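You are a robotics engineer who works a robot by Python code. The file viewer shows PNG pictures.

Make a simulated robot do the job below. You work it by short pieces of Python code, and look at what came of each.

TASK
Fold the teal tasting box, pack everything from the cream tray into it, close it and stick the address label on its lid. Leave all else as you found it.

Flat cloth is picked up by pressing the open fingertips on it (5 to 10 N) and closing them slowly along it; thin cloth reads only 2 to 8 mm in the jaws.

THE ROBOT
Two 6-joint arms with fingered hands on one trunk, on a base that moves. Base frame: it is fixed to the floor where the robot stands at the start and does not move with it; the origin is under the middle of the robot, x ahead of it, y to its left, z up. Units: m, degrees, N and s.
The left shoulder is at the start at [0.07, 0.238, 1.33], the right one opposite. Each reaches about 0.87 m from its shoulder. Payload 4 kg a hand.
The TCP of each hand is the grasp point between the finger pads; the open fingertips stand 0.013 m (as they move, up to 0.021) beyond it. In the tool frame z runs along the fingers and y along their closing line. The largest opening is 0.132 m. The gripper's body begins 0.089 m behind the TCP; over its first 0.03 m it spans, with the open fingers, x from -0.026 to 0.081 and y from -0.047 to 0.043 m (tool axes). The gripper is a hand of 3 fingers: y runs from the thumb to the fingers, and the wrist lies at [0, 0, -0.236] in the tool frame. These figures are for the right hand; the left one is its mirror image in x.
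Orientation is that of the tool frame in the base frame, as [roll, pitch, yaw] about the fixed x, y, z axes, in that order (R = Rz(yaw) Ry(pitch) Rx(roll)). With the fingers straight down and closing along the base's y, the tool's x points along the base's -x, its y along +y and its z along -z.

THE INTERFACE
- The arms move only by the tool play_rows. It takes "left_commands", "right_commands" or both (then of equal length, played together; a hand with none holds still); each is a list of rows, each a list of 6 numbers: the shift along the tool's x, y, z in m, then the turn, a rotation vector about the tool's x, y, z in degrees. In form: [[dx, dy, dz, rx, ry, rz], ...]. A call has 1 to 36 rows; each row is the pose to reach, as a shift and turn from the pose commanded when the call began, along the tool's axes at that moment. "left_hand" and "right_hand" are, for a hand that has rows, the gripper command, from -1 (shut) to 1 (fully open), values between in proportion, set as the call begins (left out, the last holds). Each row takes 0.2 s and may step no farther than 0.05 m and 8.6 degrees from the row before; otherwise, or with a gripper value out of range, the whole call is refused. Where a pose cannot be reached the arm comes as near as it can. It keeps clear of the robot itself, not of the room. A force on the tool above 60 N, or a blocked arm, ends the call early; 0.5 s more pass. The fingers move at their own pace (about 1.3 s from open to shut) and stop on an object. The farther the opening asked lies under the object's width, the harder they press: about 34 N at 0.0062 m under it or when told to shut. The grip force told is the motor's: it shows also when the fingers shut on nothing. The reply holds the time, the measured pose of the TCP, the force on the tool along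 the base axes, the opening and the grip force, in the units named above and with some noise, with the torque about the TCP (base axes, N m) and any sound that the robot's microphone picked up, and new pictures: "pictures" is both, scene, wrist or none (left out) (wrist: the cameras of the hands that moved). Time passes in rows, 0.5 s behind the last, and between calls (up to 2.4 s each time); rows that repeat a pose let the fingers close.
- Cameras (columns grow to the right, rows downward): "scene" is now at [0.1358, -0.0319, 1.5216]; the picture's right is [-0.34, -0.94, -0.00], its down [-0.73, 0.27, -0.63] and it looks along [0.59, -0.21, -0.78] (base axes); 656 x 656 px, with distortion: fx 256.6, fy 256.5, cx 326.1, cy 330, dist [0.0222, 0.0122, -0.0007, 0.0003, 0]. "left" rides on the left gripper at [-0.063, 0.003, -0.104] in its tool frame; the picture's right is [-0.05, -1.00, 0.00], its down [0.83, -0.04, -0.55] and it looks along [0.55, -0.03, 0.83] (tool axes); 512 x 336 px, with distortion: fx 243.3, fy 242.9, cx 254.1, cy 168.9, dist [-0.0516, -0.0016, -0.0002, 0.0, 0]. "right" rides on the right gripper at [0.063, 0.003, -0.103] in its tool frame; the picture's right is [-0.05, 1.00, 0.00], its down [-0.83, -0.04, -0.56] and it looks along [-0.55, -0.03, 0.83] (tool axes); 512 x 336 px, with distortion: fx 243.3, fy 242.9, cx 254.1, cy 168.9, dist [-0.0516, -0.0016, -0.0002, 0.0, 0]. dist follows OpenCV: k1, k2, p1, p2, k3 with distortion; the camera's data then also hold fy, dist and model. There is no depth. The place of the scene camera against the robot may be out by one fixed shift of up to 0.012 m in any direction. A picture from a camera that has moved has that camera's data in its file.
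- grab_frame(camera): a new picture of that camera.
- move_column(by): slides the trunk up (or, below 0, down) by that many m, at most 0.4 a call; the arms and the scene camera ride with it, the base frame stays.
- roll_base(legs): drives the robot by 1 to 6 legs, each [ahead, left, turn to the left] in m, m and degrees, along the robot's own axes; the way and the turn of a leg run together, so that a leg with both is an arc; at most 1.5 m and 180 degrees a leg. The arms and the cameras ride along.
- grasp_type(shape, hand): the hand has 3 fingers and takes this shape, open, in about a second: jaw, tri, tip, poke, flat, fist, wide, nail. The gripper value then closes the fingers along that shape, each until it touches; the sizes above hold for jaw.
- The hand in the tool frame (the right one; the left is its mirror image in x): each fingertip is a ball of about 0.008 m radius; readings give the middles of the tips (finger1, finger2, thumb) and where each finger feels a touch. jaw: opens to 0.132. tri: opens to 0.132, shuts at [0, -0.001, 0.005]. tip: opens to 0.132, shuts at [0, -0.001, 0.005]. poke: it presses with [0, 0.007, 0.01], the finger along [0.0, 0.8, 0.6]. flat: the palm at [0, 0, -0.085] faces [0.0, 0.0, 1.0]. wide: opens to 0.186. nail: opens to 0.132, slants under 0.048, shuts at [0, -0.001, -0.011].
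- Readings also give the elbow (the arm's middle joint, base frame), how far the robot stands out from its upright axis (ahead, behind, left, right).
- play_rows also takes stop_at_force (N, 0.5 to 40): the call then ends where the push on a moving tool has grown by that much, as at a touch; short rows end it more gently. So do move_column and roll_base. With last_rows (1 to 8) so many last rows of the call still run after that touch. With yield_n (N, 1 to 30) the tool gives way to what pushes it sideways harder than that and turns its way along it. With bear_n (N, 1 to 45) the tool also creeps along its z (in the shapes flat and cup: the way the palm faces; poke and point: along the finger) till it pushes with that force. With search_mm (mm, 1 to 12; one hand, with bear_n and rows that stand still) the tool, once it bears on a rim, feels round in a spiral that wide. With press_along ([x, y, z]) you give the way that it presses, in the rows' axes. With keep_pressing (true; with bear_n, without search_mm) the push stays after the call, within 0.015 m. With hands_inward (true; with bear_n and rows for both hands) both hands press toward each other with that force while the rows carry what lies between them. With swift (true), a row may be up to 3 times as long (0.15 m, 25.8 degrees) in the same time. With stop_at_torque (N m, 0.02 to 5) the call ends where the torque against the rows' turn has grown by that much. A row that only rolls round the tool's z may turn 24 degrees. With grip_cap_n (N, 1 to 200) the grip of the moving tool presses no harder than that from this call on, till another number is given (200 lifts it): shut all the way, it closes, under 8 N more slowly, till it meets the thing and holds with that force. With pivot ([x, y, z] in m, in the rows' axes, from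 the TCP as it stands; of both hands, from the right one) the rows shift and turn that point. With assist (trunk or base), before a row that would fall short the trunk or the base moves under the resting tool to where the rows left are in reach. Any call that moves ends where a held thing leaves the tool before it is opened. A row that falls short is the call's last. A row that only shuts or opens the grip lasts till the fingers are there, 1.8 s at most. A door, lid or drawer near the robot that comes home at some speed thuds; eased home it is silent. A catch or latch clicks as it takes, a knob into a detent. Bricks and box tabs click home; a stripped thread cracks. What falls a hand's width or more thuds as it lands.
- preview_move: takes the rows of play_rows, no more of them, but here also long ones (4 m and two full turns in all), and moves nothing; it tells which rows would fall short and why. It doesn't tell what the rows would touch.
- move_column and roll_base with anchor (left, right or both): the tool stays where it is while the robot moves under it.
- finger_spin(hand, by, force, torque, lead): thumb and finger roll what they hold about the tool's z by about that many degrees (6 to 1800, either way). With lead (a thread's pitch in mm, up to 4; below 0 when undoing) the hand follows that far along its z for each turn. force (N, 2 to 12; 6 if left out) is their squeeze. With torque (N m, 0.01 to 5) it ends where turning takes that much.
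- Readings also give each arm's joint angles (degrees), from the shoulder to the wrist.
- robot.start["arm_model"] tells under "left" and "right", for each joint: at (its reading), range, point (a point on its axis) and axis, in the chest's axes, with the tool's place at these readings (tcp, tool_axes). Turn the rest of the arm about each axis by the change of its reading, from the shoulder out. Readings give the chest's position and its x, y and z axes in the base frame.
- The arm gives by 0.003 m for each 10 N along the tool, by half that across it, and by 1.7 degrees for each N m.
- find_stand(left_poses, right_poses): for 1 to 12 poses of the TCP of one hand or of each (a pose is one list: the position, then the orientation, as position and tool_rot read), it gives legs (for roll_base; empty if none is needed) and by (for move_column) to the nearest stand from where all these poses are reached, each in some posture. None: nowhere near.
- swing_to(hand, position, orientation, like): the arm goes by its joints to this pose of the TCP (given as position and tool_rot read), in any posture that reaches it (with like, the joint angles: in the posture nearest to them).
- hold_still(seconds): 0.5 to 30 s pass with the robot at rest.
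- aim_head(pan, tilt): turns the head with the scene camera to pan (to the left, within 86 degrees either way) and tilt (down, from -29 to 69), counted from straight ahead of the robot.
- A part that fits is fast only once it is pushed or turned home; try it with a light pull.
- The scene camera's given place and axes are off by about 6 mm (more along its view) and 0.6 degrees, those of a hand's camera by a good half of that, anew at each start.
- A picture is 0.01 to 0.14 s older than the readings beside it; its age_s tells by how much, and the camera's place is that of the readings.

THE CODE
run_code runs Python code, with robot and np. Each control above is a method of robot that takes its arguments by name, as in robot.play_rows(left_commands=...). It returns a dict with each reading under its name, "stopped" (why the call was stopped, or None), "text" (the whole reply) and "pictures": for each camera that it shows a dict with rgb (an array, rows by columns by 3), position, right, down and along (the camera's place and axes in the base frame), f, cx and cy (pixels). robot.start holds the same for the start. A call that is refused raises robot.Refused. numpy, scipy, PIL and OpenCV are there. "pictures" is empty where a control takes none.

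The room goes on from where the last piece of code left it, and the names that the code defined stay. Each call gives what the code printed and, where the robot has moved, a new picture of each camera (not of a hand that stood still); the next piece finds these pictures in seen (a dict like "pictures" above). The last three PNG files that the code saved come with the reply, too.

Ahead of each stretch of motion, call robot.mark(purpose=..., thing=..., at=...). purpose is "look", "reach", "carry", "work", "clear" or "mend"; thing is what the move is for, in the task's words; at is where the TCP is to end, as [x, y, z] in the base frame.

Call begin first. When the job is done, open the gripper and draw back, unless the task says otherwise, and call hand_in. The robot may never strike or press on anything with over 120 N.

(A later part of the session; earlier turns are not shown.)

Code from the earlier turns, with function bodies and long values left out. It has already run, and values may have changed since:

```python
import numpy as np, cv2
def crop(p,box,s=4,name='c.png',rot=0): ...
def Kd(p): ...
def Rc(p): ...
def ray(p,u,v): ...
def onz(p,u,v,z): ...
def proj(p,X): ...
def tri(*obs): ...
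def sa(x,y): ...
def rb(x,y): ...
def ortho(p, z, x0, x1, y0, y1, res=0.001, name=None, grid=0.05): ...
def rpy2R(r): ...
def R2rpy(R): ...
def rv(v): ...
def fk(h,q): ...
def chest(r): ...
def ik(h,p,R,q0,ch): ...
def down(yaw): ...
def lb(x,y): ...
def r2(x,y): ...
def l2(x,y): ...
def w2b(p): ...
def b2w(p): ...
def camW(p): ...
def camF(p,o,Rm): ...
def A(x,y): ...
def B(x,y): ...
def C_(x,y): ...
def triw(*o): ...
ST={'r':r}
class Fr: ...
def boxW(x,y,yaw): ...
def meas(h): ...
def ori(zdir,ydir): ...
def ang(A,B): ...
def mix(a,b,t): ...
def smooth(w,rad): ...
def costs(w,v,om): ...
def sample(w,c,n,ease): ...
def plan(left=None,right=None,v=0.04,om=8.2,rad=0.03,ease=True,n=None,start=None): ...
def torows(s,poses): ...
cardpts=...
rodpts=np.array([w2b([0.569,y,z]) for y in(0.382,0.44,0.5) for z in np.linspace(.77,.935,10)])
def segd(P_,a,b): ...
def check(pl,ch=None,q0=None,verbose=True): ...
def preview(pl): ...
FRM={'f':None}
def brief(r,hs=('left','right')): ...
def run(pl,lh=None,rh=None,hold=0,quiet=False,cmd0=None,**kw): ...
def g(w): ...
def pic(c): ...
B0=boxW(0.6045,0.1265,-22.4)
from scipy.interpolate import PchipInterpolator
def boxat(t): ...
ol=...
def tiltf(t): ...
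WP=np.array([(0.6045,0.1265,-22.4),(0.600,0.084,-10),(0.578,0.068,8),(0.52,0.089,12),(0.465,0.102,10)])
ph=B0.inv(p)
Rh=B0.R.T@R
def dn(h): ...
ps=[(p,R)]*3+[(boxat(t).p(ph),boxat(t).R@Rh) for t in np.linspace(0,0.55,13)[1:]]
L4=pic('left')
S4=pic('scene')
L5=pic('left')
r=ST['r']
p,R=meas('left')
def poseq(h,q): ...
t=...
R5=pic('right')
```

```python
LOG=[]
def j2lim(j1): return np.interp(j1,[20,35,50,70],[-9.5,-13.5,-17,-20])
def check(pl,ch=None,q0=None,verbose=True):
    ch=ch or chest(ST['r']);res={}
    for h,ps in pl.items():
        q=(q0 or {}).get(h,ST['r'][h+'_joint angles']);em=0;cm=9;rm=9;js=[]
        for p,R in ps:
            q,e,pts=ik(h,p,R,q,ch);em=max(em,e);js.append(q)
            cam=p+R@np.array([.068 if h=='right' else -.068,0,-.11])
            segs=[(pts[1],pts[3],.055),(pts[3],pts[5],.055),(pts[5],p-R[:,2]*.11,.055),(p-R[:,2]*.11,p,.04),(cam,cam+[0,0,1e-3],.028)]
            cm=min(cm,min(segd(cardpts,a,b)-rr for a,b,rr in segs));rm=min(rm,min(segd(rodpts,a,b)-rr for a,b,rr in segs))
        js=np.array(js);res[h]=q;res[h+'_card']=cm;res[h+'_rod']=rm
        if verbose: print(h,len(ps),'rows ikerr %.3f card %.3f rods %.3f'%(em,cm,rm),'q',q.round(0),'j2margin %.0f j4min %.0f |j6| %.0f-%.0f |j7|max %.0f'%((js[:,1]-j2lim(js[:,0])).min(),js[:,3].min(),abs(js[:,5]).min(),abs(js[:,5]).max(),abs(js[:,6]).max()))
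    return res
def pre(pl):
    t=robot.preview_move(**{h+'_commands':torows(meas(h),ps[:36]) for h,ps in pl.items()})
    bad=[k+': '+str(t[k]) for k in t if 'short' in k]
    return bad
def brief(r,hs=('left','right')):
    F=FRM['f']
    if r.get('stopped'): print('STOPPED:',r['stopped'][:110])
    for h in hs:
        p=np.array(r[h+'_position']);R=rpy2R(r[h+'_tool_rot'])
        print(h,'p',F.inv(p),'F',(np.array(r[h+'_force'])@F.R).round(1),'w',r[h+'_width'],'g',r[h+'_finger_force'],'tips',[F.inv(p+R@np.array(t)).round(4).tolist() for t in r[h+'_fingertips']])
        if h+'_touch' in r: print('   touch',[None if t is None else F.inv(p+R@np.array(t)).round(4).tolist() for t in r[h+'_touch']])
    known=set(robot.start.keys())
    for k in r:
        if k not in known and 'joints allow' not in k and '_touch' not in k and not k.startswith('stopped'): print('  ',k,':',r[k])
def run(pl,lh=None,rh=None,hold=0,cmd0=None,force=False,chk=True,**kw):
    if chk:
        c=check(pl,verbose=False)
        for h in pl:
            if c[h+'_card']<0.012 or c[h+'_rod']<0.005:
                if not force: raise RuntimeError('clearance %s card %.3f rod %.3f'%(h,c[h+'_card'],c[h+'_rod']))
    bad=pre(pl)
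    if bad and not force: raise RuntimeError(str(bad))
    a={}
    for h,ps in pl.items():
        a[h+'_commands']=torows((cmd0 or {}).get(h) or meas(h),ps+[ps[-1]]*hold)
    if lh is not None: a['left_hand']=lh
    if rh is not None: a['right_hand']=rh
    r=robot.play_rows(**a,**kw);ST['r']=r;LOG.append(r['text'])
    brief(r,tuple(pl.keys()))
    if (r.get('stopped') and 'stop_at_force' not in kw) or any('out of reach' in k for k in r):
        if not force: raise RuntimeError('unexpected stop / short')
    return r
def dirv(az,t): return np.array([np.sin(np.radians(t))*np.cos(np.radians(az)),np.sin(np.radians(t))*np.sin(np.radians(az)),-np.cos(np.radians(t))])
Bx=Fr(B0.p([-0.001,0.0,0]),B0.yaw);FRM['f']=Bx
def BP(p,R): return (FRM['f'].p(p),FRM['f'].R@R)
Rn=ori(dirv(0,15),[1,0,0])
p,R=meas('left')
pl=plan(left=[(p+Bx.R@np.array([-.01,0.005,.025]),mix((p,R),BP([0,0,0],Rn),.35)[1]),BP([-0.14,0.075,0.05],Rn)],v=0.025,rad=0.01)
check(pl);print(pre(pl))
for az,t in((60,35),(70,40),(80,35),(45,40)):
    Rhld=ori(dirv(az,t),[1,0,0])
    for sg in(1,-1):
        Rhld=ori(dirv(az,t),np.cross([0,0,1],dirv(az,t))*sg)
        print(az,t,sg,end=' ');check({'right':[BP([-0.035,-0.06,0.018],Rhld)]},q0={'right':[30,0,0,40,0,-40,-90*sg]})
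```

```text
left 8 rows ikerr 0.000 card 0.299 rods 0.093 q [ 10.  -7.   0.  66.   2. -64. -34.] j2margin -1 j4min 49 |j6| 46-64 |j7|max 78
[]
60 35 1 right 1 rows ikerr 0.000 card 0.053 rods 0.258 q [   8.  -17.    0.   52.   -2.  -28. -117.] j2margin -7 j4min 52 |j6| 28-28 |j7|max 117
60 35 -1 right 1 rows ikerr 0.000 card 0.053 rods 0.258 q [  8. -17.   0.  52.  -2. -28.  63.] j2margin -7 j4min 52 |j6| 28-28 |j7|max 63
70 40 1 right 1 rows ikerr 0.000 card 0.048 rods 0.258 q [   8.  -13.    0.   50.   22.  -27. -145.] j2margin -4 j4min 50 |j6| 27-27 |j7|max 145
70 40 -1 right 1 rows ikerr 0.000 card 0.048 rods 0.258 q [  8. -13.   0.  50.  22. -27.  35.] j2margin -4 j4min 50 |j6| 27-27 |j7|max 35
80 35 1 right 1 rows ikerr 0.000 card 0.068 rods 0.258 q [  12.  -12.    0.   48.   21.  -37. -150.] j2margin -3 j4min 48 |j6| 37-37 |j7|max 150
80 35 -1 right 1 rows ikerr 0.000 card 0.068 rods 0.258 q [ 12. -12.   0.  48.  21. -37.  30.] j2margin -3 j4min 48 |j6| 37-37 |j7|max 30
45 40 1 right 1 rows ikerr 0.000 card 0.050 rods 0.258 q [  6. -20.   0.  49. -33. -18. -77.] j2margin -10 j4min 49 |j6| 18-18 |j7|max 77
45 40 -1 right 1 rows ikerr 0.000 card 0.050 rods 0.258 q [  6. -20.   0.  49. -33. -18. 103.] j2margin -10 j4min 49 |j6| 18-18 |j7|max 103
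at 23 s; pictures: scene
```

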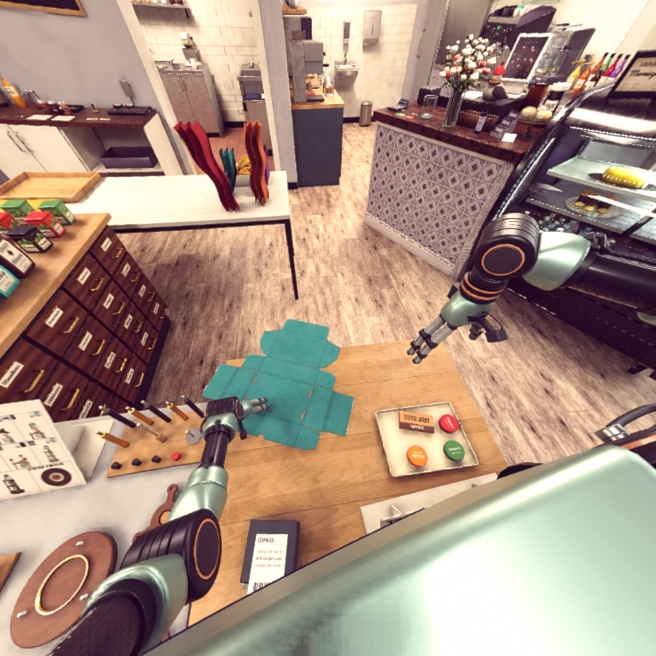

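```python
for az,t in((85,38),(90,40),(80,42),(95,38)):
    Rhld=ori(dirv(az,t),[-1,0,0])
    print(az,t,end=' ');check({'right':[BP([0.005,-0.08,0.016],Rhld)]},q0={'right':[30,0,0,40,0,-40,-120]})
Rhld=ori(dirv(85,40),[-1,0,0])
pr,Rr_=meas('right')
plr=plan(right=[BP([-0.02,-0.2,0.17],mix((pr,Bx.R.T@Rr_),(pr,Rhld),.7)[1]),BP([0.005,-0.088,0.04],Rhld)],v=0.04,rad=0.08)
check(plr);print(pre(plr))
```

```text
85 38 right 1 rows ikerr 0.000 card 0.094 rods 0.291 q [  18.   -6.    0.   39.   38.  -38. -171.] j2margin 3 j4min 39 |j6| 38-38 |j7|max 171
90 40 right 1 rows ikerr 0.007 card 0.100 rods 0.291 q [  19.   -5.    0.   38.   41.  -41. -172.] j2margin 4 j4min 38 |j6| 41-41 |j7|max 172
80 42 right 1 rows ikerr 0.005 card 0.076 rods 0.291 q [  15.   -7.    0.   43.   40.  -34. -172.] j2margin 3 j4min 43 |j6| 34-34 |j7|max 172
95 38 right 1 rows ikerr 0.005 card 0.117 rods 0.291 q [  23.   -5.    0.   33.   41.  -43. -172.] j2margin 5 j4min 33 |j6| 43-43 |j7|max 172
right 15 rows ikerr 0.000 card 0.043 rods 0.298 q [  12.   -5.    0.   52.   37.  -43. -168.] j2margin 4 j4min 52 |j6| 43-112 |j7|max 168
[]
at 23 s; pictures: scene
```

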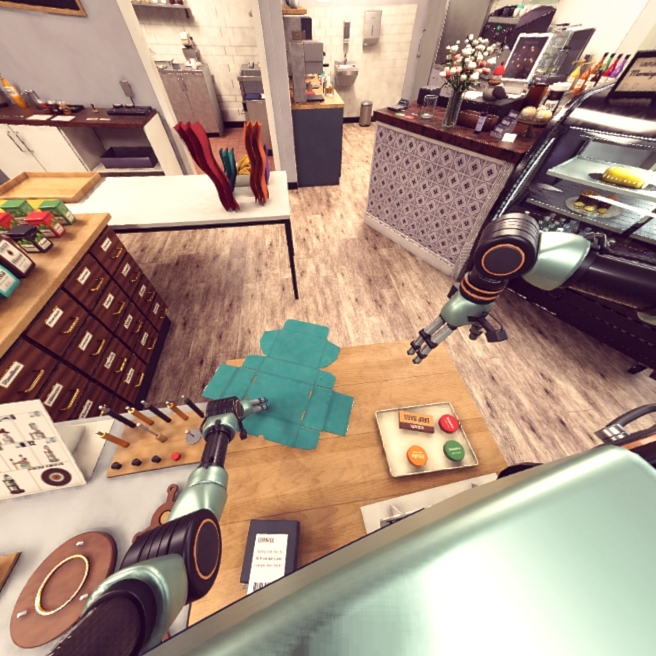

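```python
Rhld=ori(dirv(82,36),[-1,0.1,0])
check({'right':[BP([0.008,-0.08,0.014],Rhld)]},q0={'right':[30,0,0,40,0,-40,-120]})
p,R=meas('left')
pl=plan(left=[(p+Bx.R@np.array([-.01,0.005,.025]),mix((p,R),BP([0,0,0],Rn),.35)[1]),BP([-0.14,0.075,0.05],Rn)],
        right=[BP([-0.02,-0.2,0.17],mix((pr,Bx.R.T@Rr_),(pr,Rhld),.7)[1]),BP([0.008,-0.08,0.035],Rhld)],v=0.04,rad=0.03)
check(pl)
robot.mark(purpose="reach",thing="teal tasting box, front wall",at=Bx.p([-0.14,0.075,0.05]).tolist())
r=run(pl,lh=g(0.04),rh=-1)
print(r['left_fingertips'],r['right_fingertips'])
L6=pic('left');R6=pic('right');crop(L6,(100,40,420,300),4,'a.png',180);crop(R6,(0,0,512,336),2.5,'b.png',180)
```

```text
right 1 rows ikerr 0.000 card 0.094 rods 0.292 q [  18.   -7.    0.   39.   33.  -37. -162.] j2margin 3 j4min 39 |j6| 37-37 |j7|max 162
left 15 rows ikerr 0.000 card 0.299 rods 0.093 q [ 10.  -7.   0.  66.   2. -64. -34.] j2margin -1 j4min 48 |j6| 44-64 |j7|max 80
right 15 rows ikerr 0.000 card 0.046 rods 0.292 q [  14.   -7.    0.   50.   28.  -42. -157.] j2margin 2 j4min 50 |j6| 42-115 |j7|max 157
left p [-0.1396  0.0741  0.0497] F [-0.7  0.3  0.1] w 0.0393 g 0.0 tips [[-0.1161, 0.0619, 0.067], [-0.1156, 0.0857, 0.0672], [-0.1705, 0.0747, 0.0529]]
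right p [ 0.005  -0.0796  0.0399] F [-0.8  0.6 -0.2] w 0.0209 g 0.2 tips [[-0.0124, -0.0836, 0.0273], [-0.0105, -0.0645, 0.0415], [0.0289, -0.0796, 0.0361]]
[[-0.0123, 0.0272, -0.0104], [0.0115, 0.0278, -0.0105], [0.0006, -0.029, -0.0113]] [[0.0121, 0.0171, 0.0063], [-0.0118, 0.0171, 0.0061], [0.0003, -0.0237, 0.0051]]
at 28 s; pictures: scene, right, left, a.png, b.png
```

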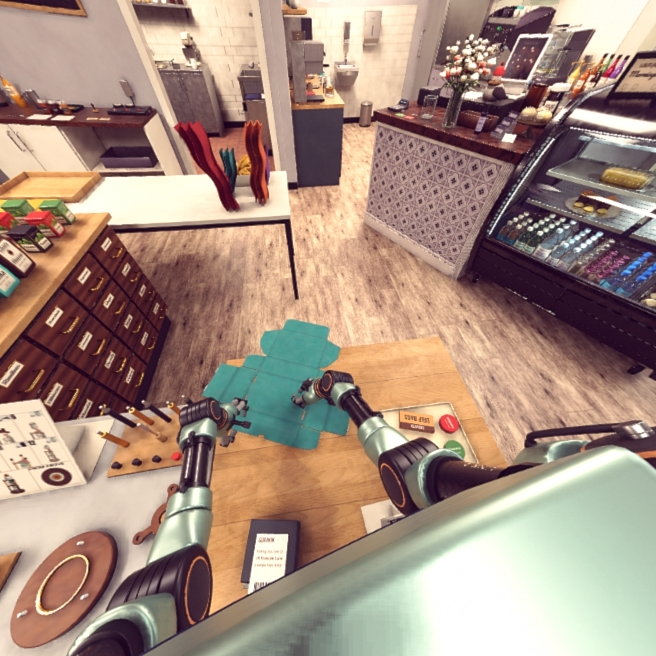

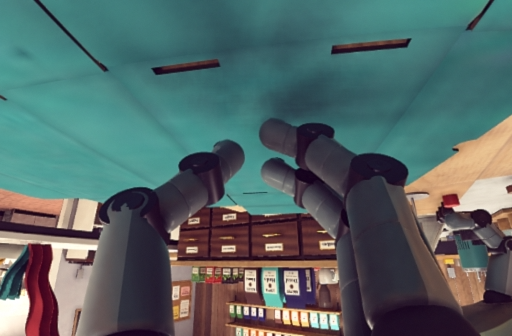

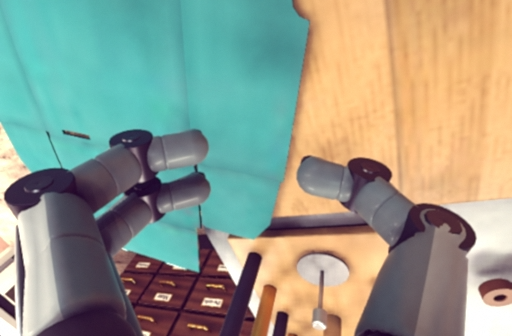

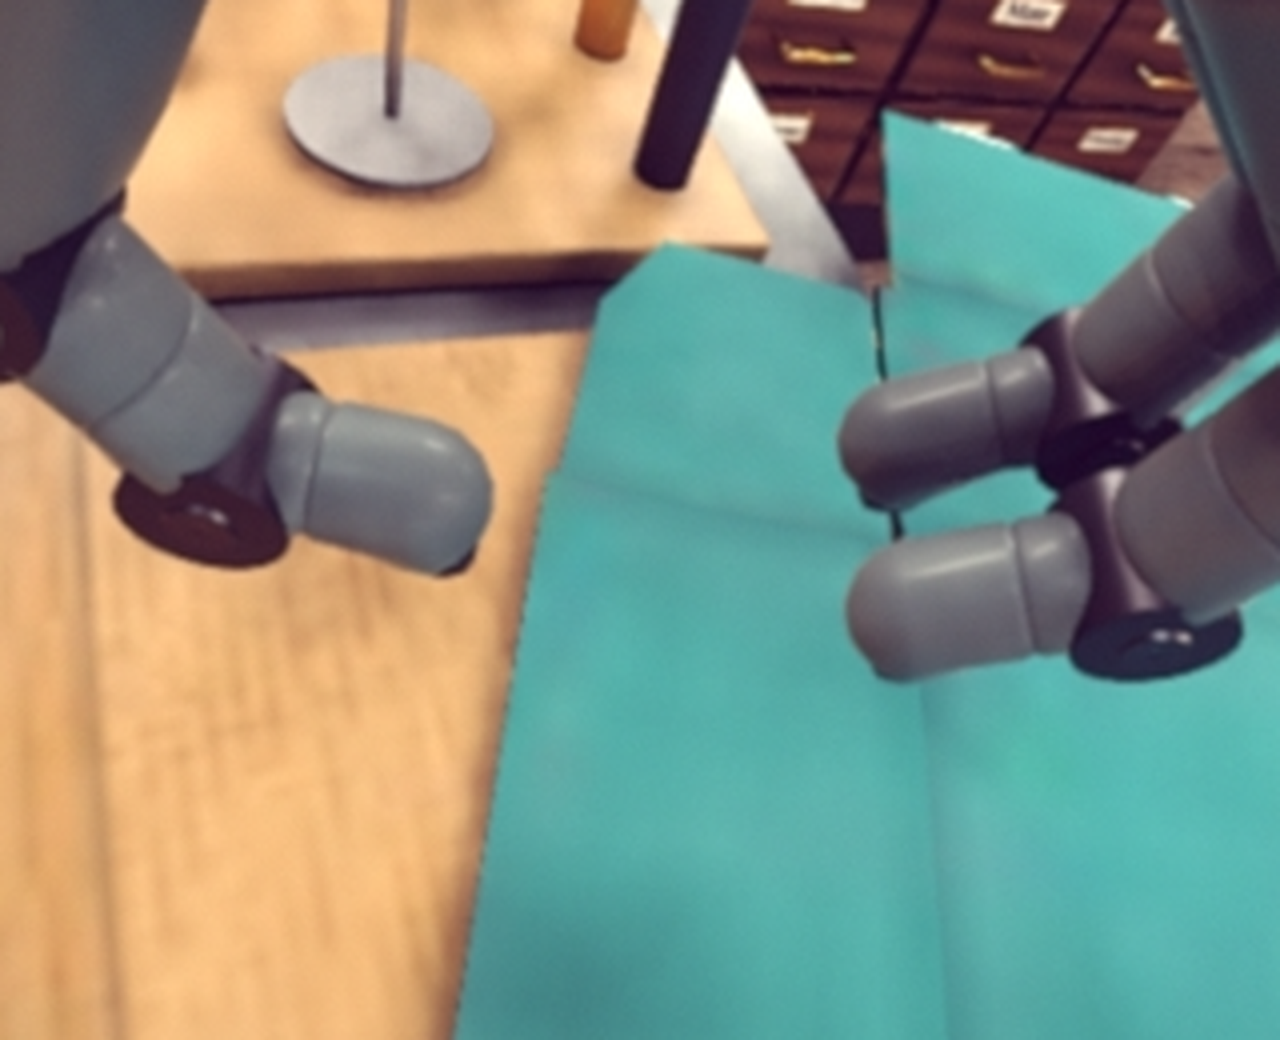

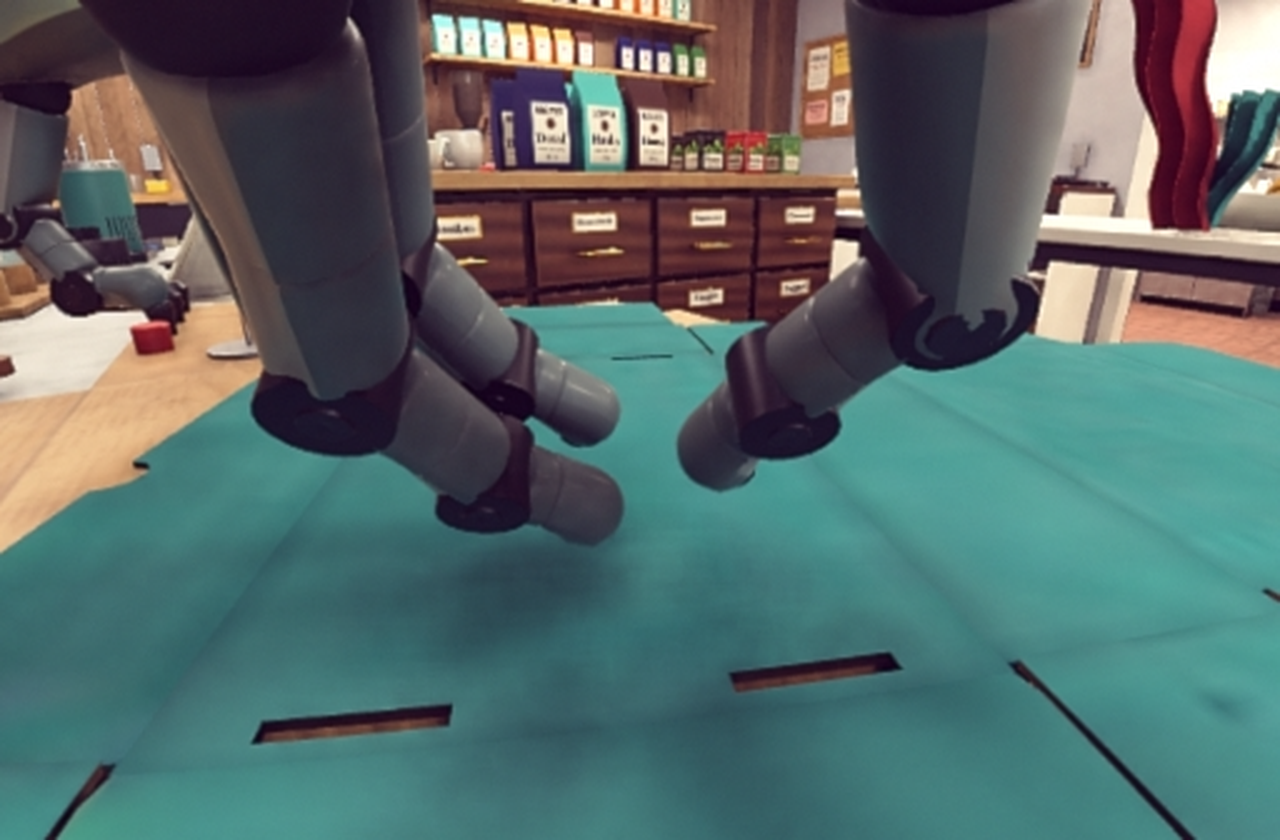

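```python
def level(R,tips,dz=0.0005):
    ax=np.cross([0,0,1.],R[:,1]);ax/=np.linalg.norm(ax)
    f=lambda a:(lambda T:abs(T[2,:2].min()+dz-T[2,2]))(rv(ax*a)@R@np.array(tips).T)
    return rv(ax*min(np.arange(-15,15,.1),key=f))@R
T80=[[-0.0118,0.0475,0.0062],[0.0117,0.0475,0.0062],[0,-0.0494,0.0042]]
Rhld=level(ori(dirv(84,36),[-1,0.1,0]),T80)
def tcp_for(tip,R,at): return np.array(at)-R@np.array(tip)
Rn=ori(dirv(0,6),[1,0,0]);THN=[0.0006,-0.029,-0.0113]
pL=tcp_for(THN,Rn,[-0.168,0.075,0.016]);pR=tcp_for(T80[2],Rhld,[0.072,-0.078,0.019])
pl=plan(left=[BP(pL,Rn)],right=[BP(pR,Rhld)],v=0.012)
check(pl)
robot.mark(purpose="reach",thing="teal tasting box, front wall",at=Bx.p(pL).tolist())
r=run(pl,rh=g(0.08),hold=2)
r=run({'right':[meas('right')]*5},bear_n=14,press_along=dn('right'),keep_pressing=True)
L6=pic('left');R6=pic('right');crop(L6,(100,40,420,300),4,'a.png',180);crop(R6,(0,0,512,336),2.5,'b.png',180)
```

```text
left 5 rows ikerr 0.000 card 0.312 rods 0.095 q [ 23.  -8.   0.  40.  -5. -58. -29.] j2margin 2 j4min 40 |j6| 58-63 |j7|max 34
right 5 rows ikerr 0.000 card 0.081 rods 0.291 q [  25.   -5.    0.   31.   40.  -41. -164.] j2margin 2 j4min 31 |j6| 41-43 |j7|max 164
left p [-0.1382  0.0756  0.0073] F [-0.5  0.9  0.8] w 0.0393 g 0.0 tips [[-0.1122, 0.0632, 0.0205], [-0.1116, 0.087, 0.0206], [-0.1682, 0.0762, 0.0156]]
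right p [ 0.0243 -0.075   0.0256] F [ 0.2  0.3 -0.8] w 0.079 g 0.2 tips [[-0.0248, -0.0758, 0.0173], [-0.0219, -0.0572, 0.0319], [0.0727, -0.0778, 0.0181]]
   left_mean force : [0.36, 0.06, -0.15]
   right_mean force : [-0.07, -0.04, 0.0]
right p [ 0.0259 -0.0741  0.0221] F [-4.1 -1.6 12. ] w 0.0798 g 0.0 tips [[-0.0237, -0.0766, 0.0154], [-0.0203, -0.0563, 0.0278], [0.0733, -0.0773, 0.0148]]
   touch [[-0.0256, -0.0737, 0.0049], None, [0.0787, -0.0751, 0.0048]]
   left_mean force : [-0.13, -0.11, 0.14]
   right_mean force : [-3.34, -1.56, 12.95]
   right_still pressing with : 14
at 32 s; pictures: scene, right, left, a.png, b.png
```

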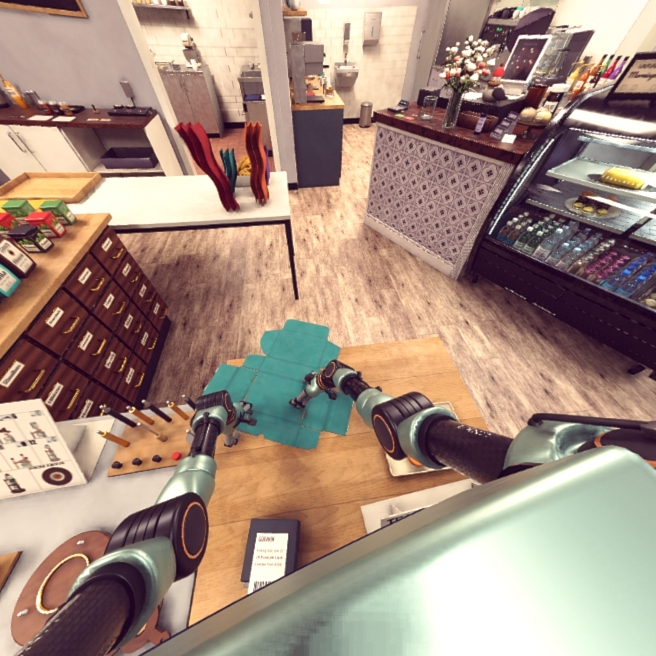

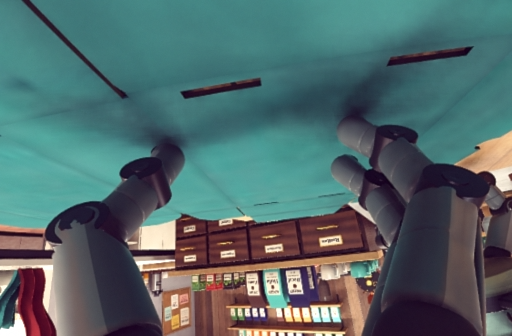

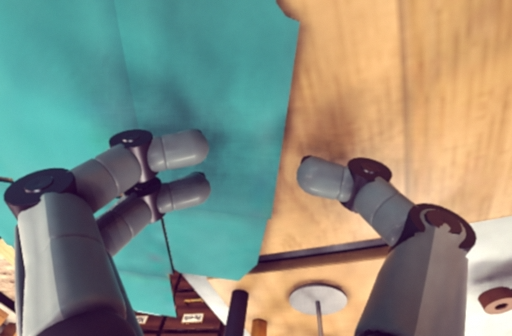

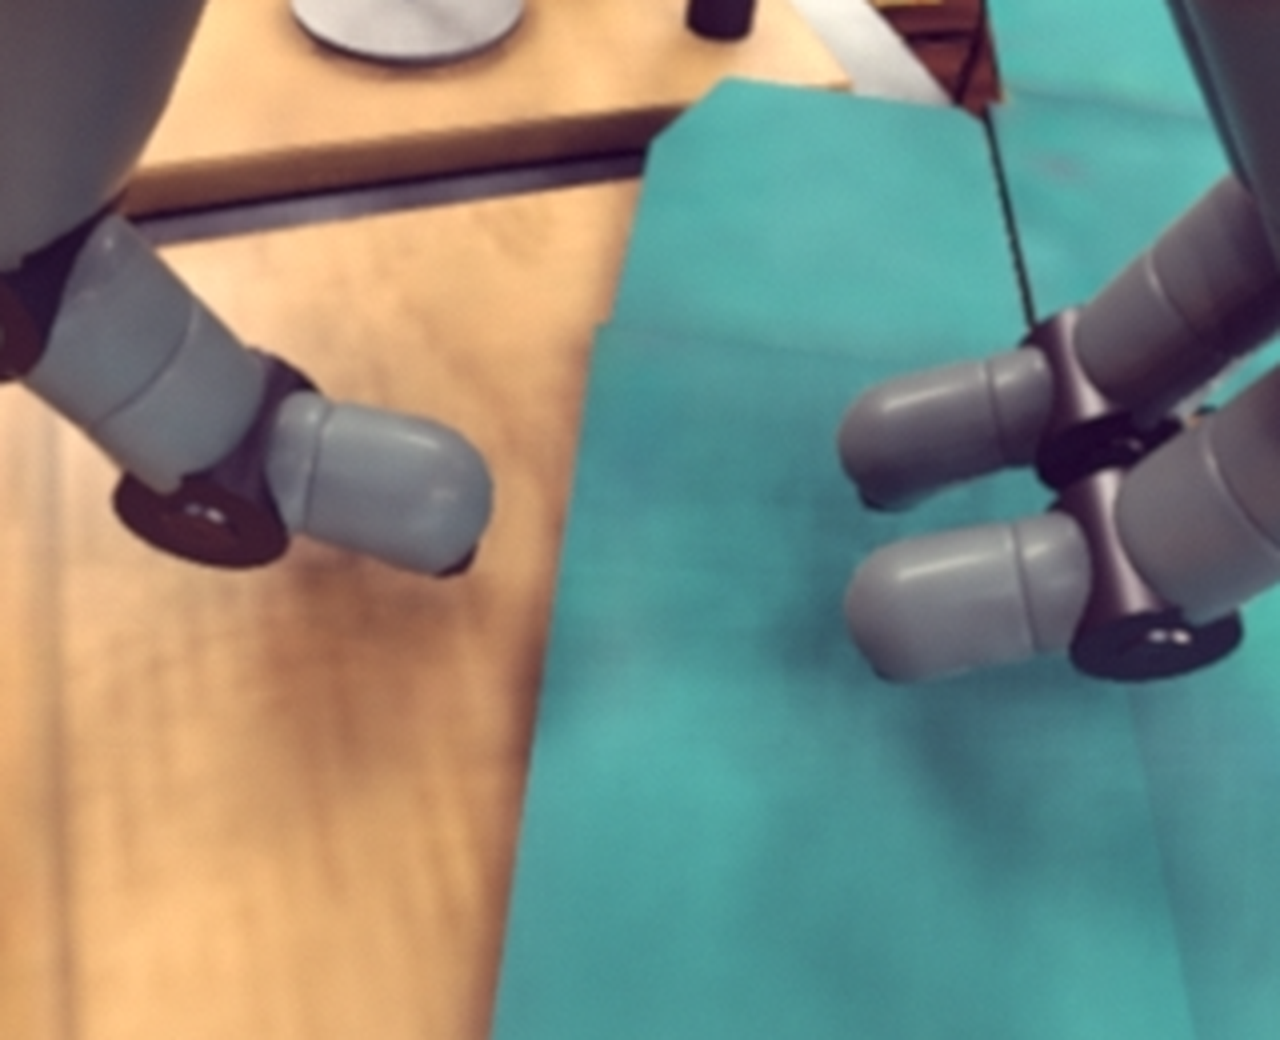

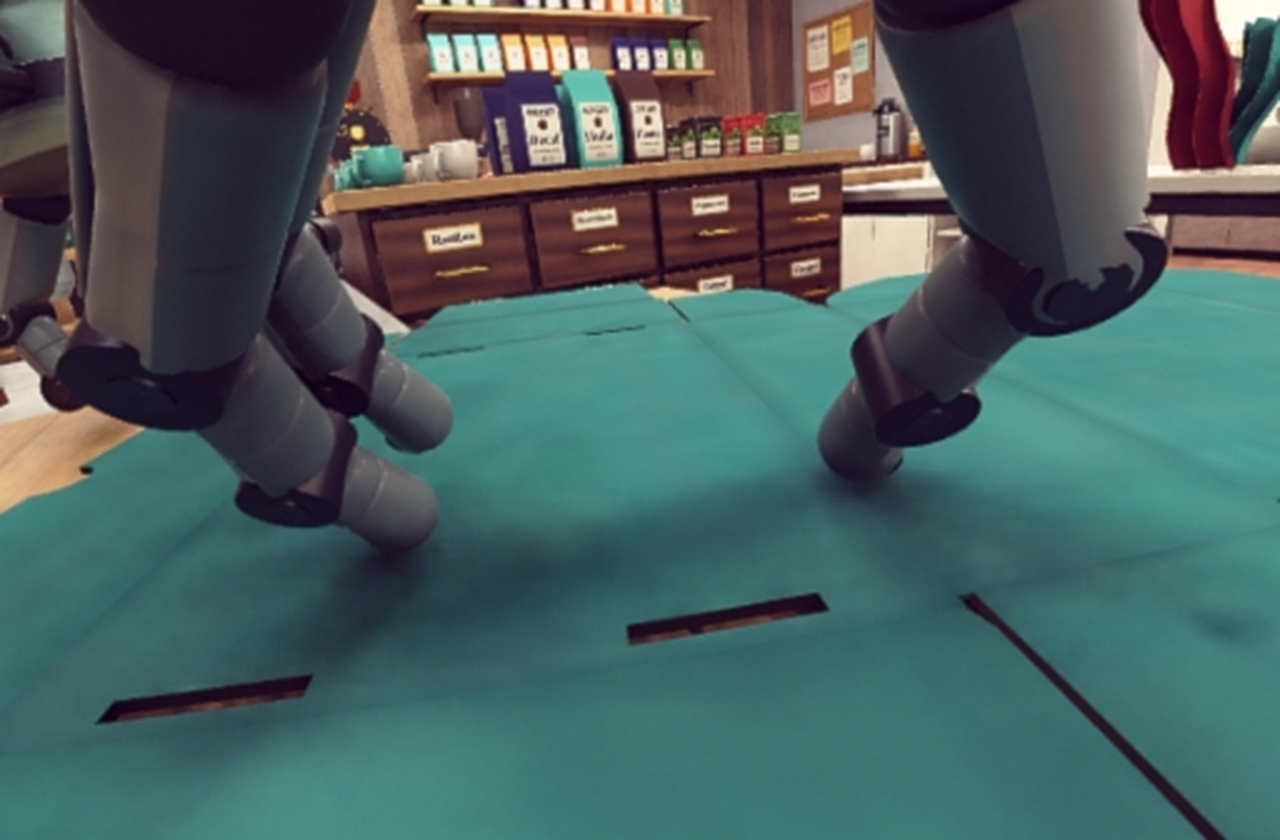

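```python
robot.mark(purpose="work",thing="teal tasting box, front wall",at=Bx.p([-0.125,0.075,0.005]).tolist())
p,R=meas('left')
r=run({'left':[(p,R)]*4},bear_n=2.5,press_along=dn('left'))
L6=pic('left')
p,R=meas('left');ex=Bx.R[:,0]
ortho(Bx.cam(L6),.003,-0.22,-0.06,0.0,0.2,0.0002,'b.png',0.01)
r=run({'left':[(p+ex*0.002*k,R) for k in range(1,9)]},bear_n=2.5,press_along=dn('left'),hold=2,keep_pressing=True)
L7=pic('left');crop(L7,(200,90,400,250),6,'a.png',180)
ortho(Bx.cam(L7),.003,-0.22,-0.06,0.0,0.2,0.0002,'c.png',0.01)
```

```text
left p [-0.1394  0.0748  0.0051] F [0.1 0.3 0.3] w 0.0393 g 0.0 tips [[-0.1135, 0.0625, 0.0183], [-0.1128, 0.0863, 0.0184], [-0.1694, 0.0756, 0.0134]]
   left_mean force : [-0.27, 0.12, -0.19]
   right_mean force : [-4.35, -0.69, 13.74]
   right_still pressing with : 14
left p [-0.1261  0.0761  0.0003] F [-5.8  1.5  3.7] w 0.04 g 0.1 tips [[-0.1001, 0.0638, 0.0133], [-0.0995, 0.0876, 0.0135], [-0.1567, 0.076, 0.0075]]
   touch [None, None, [-0.1533, 0.0738, 0.0004]]
   left_mean force : [-4.11, 2.92, 4.31]
   left_still pressing with : 2.5
   right_mean force : [-2.95, -0.45, 14.63]
   right_still pressing with : 14
at 36 s; pictures: scene, left, b.png, a.png, c.png
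```

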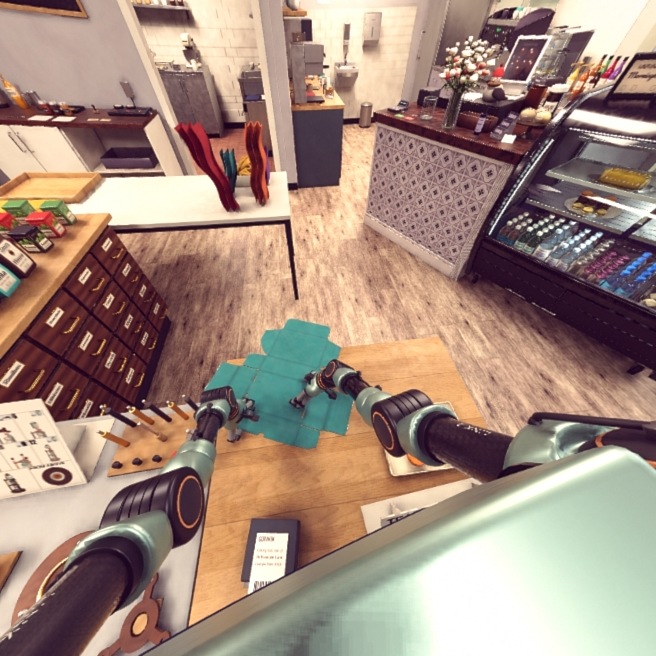

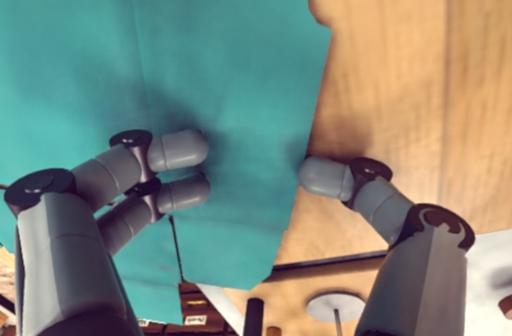

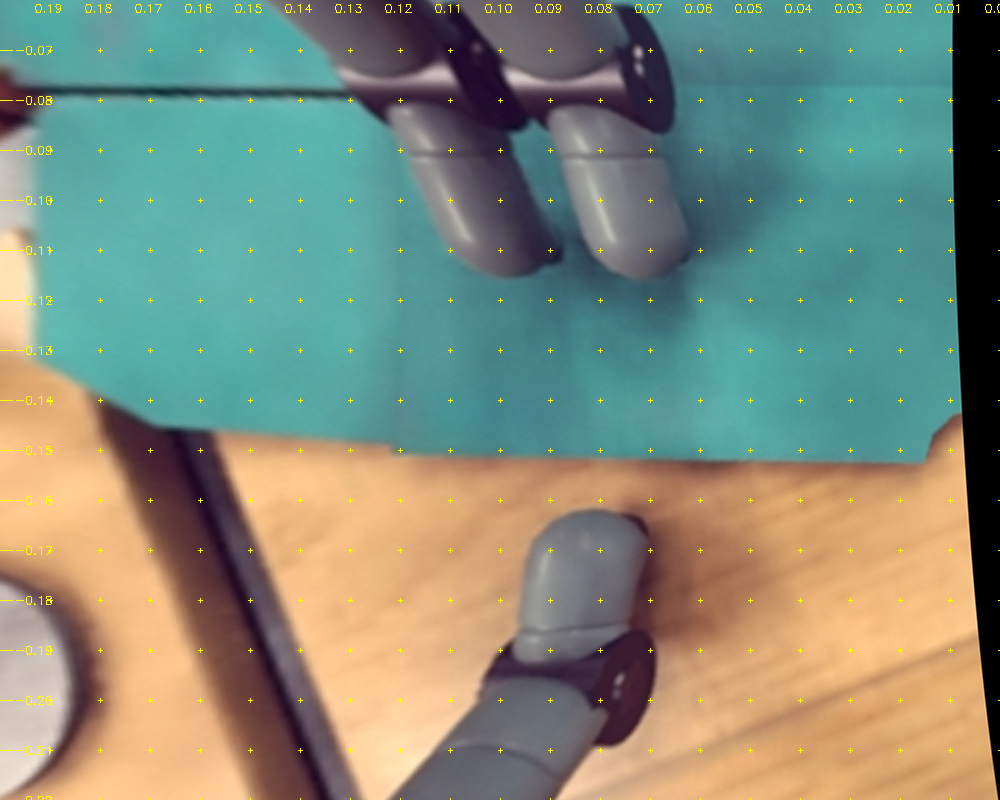

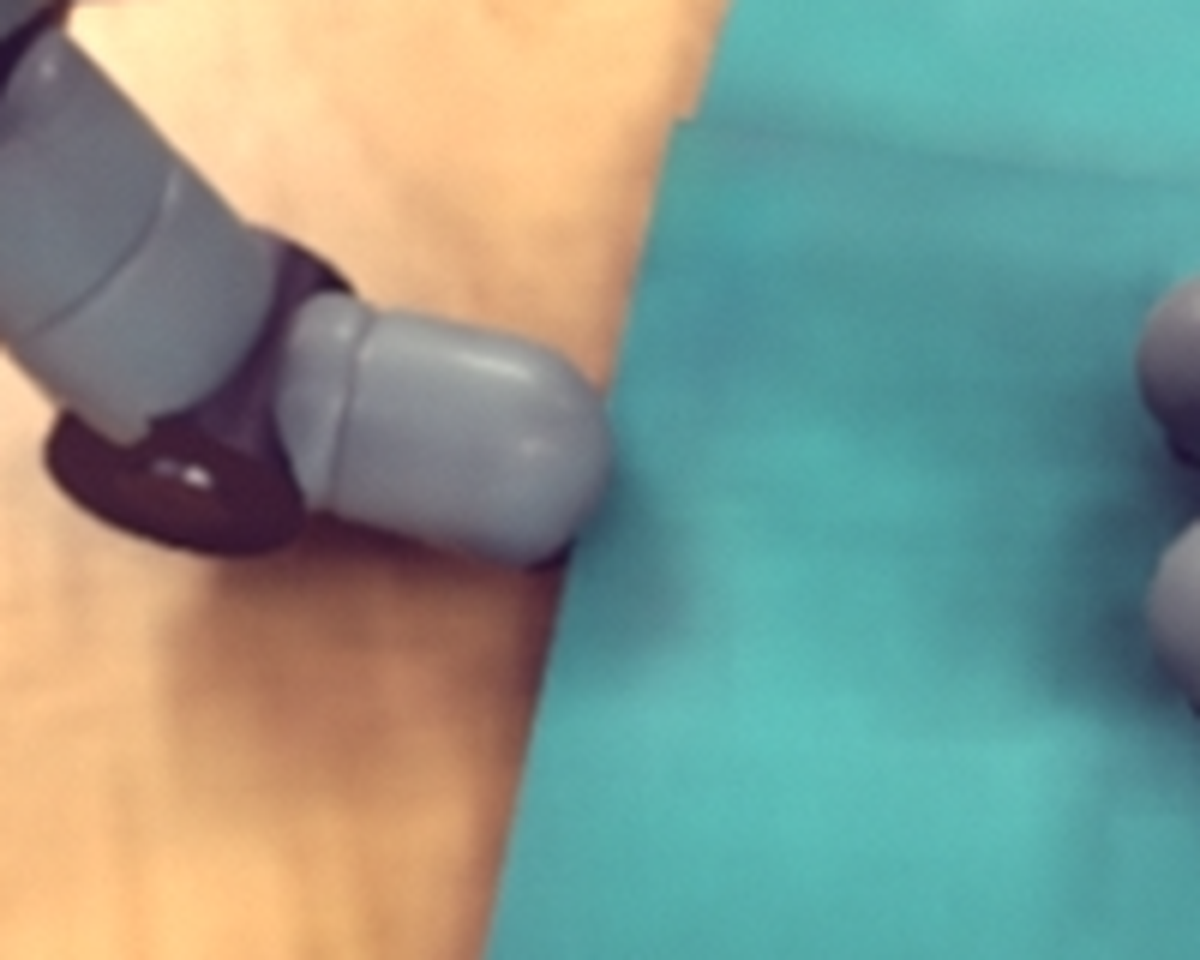

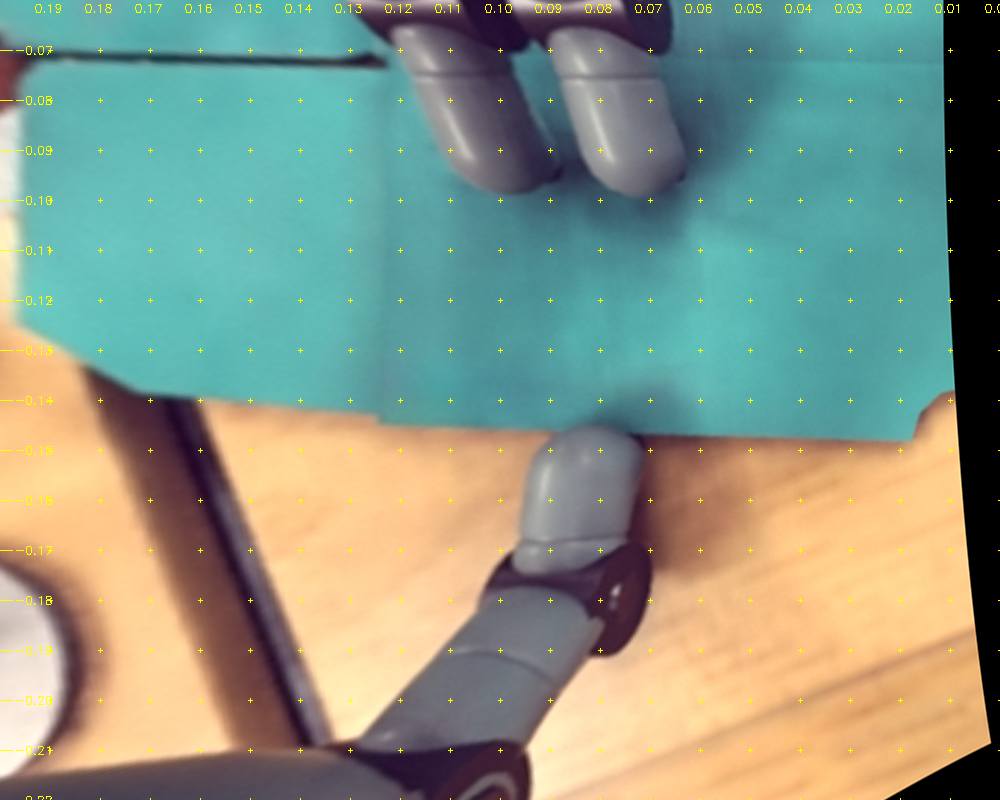

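```python
p,R=meas('left');pb=Bx.inv(p)
def arc(th,rad=0.075): return np.array([rad*(1-np.cos(np.radians(th))),0,rad*np.sin(np.radians(th))])
ps=[(Bx.p(pb+arc(th)+[0.001*min(1,th/10),0,0]),R) for th in (2,5,9,13,17,21,25)]
r=run({'left':ps},hold=3)
L7=pic('left');crop(L7,(100,0,420,300),3,'a.png',180)
R7=pic('right');crop(R7,(256,60,512,300),4,'b.png',180)
```

```text
left p [-0.1148  0.0748  0.0323] F [-1.  -0.6  0.4] w 0.0384 g 0.0 tips [[-0.0888, 0.0624, 0.0455], [-0.0882, 0.0862, 0.0456], [-0.145, 0.0751, 0.041]]
   left_mean force : [-0.01, -0.02, -0.33]
   right_mean force : [0.42, -0.71, 14.08]
   right_still pressing with : 14
at 39 s; pictures: scene, right, left, a.png, b.png
```

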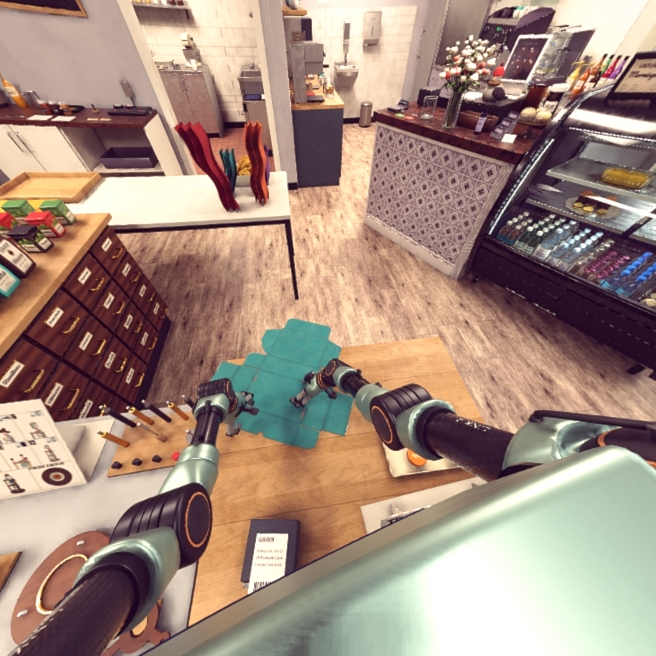

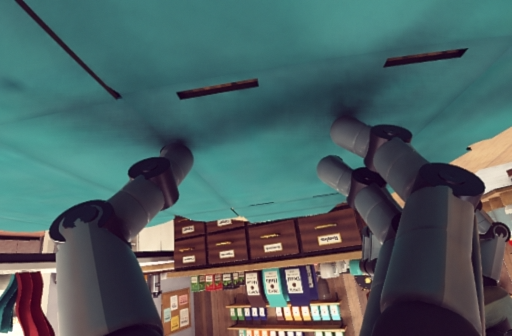

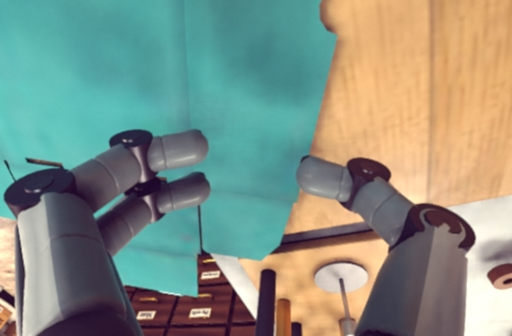

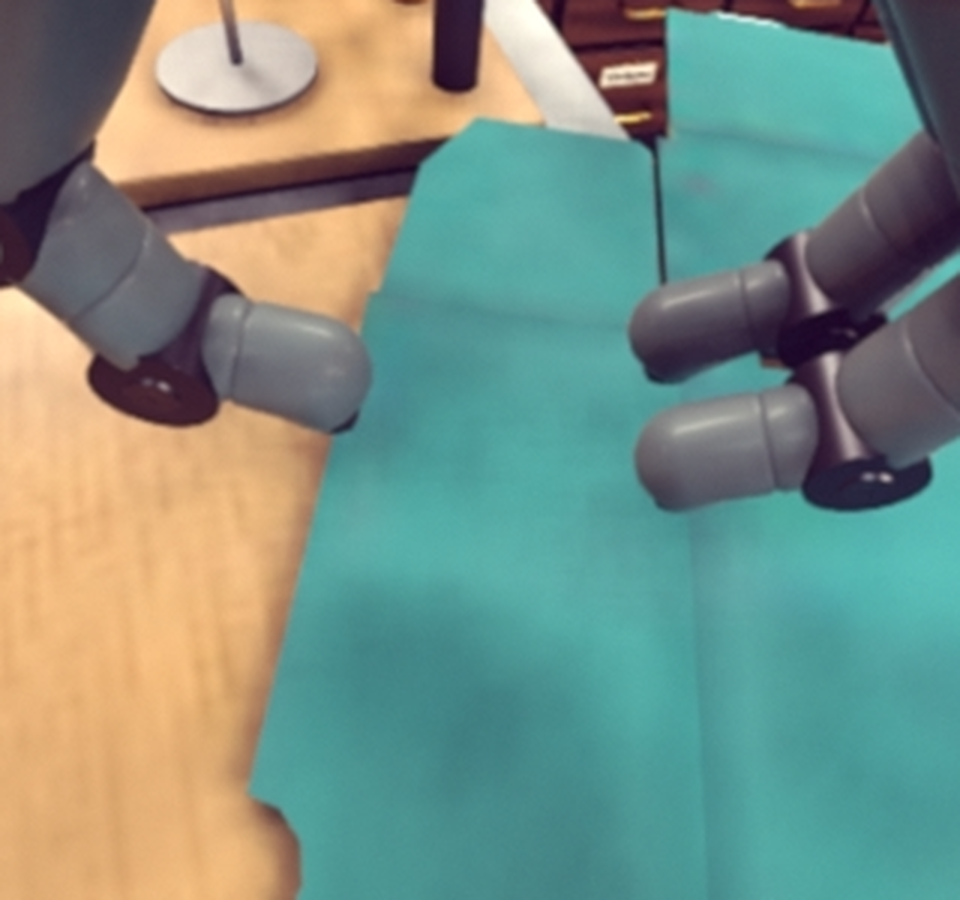

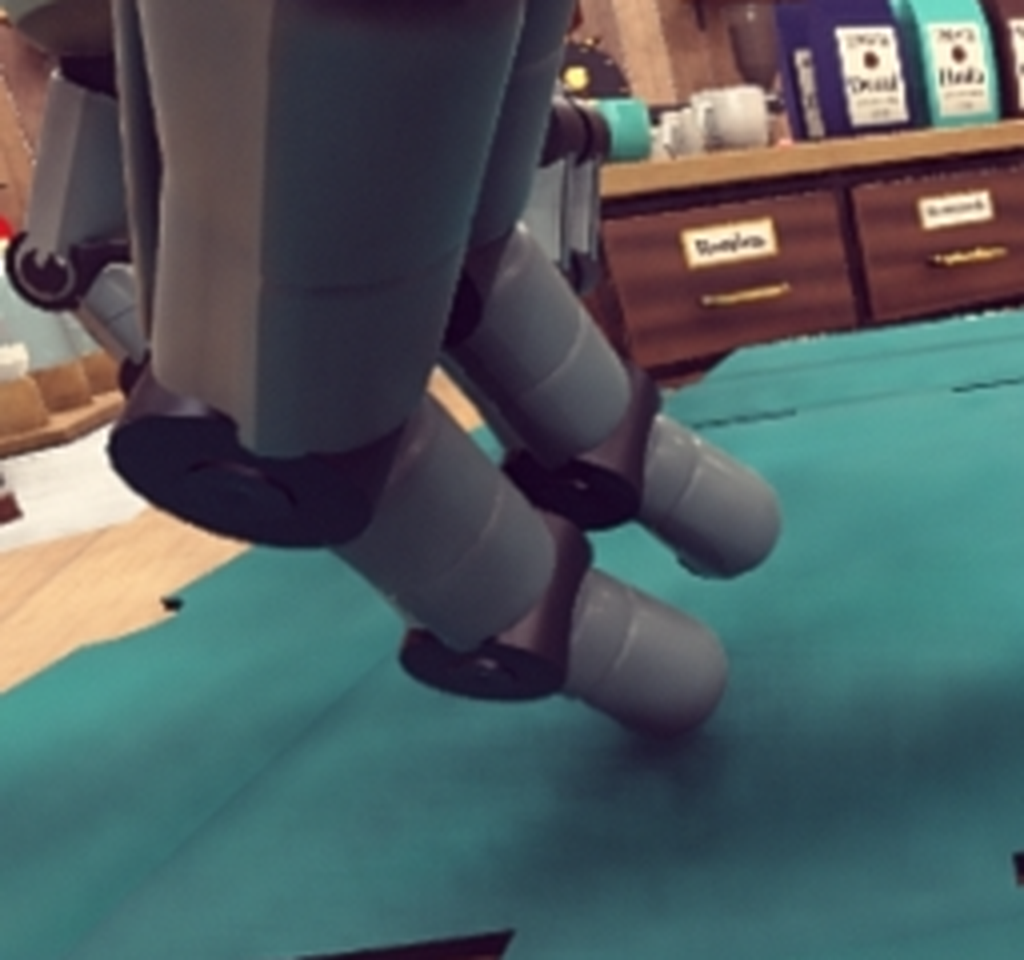

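```python
brief(ST['r'])
ortho(Bx.cam(L7),.003,-0.22,0.0,-0.02,0.22,0.00025,'c.png',0.01)
crop(L7,(285,140,345,200),16,'a.png',180)
crop(L7,(160,115,230,215),10,'b.png',180)
```

```text
left p [-0.1148  0.0748  0.0323] F [-1.  -0.6  0.4] w 0.0384 g 0.0 tips [[-0.0888, 0.0624, 0.0455], [-0.0882, 0.0862, 0.0456], [-0.145, 0.0751, 0.041]]
right p [ 0.0286 -0.0731  0.0207] F [ 0.3 -0.3 13.8] w 0.0672 g 0.5 tips [[-0.0169, -0.0751, 0.0133], [-0.0093, -0.0573, 0.0273], [0.0708, -0.0753, 0.013]]
   touch [[-0.0189, -0.0725, 0.0034], None, [0.0757, -0.0735, 0.003]]
   left_mean force : [-0.01, -0.02, -0.33]
   right_mean force : [0.42, -0.71, 14.08]
   right_still pressing with : 14
at 39 s; pictures: c.png, a.png, b.png
```

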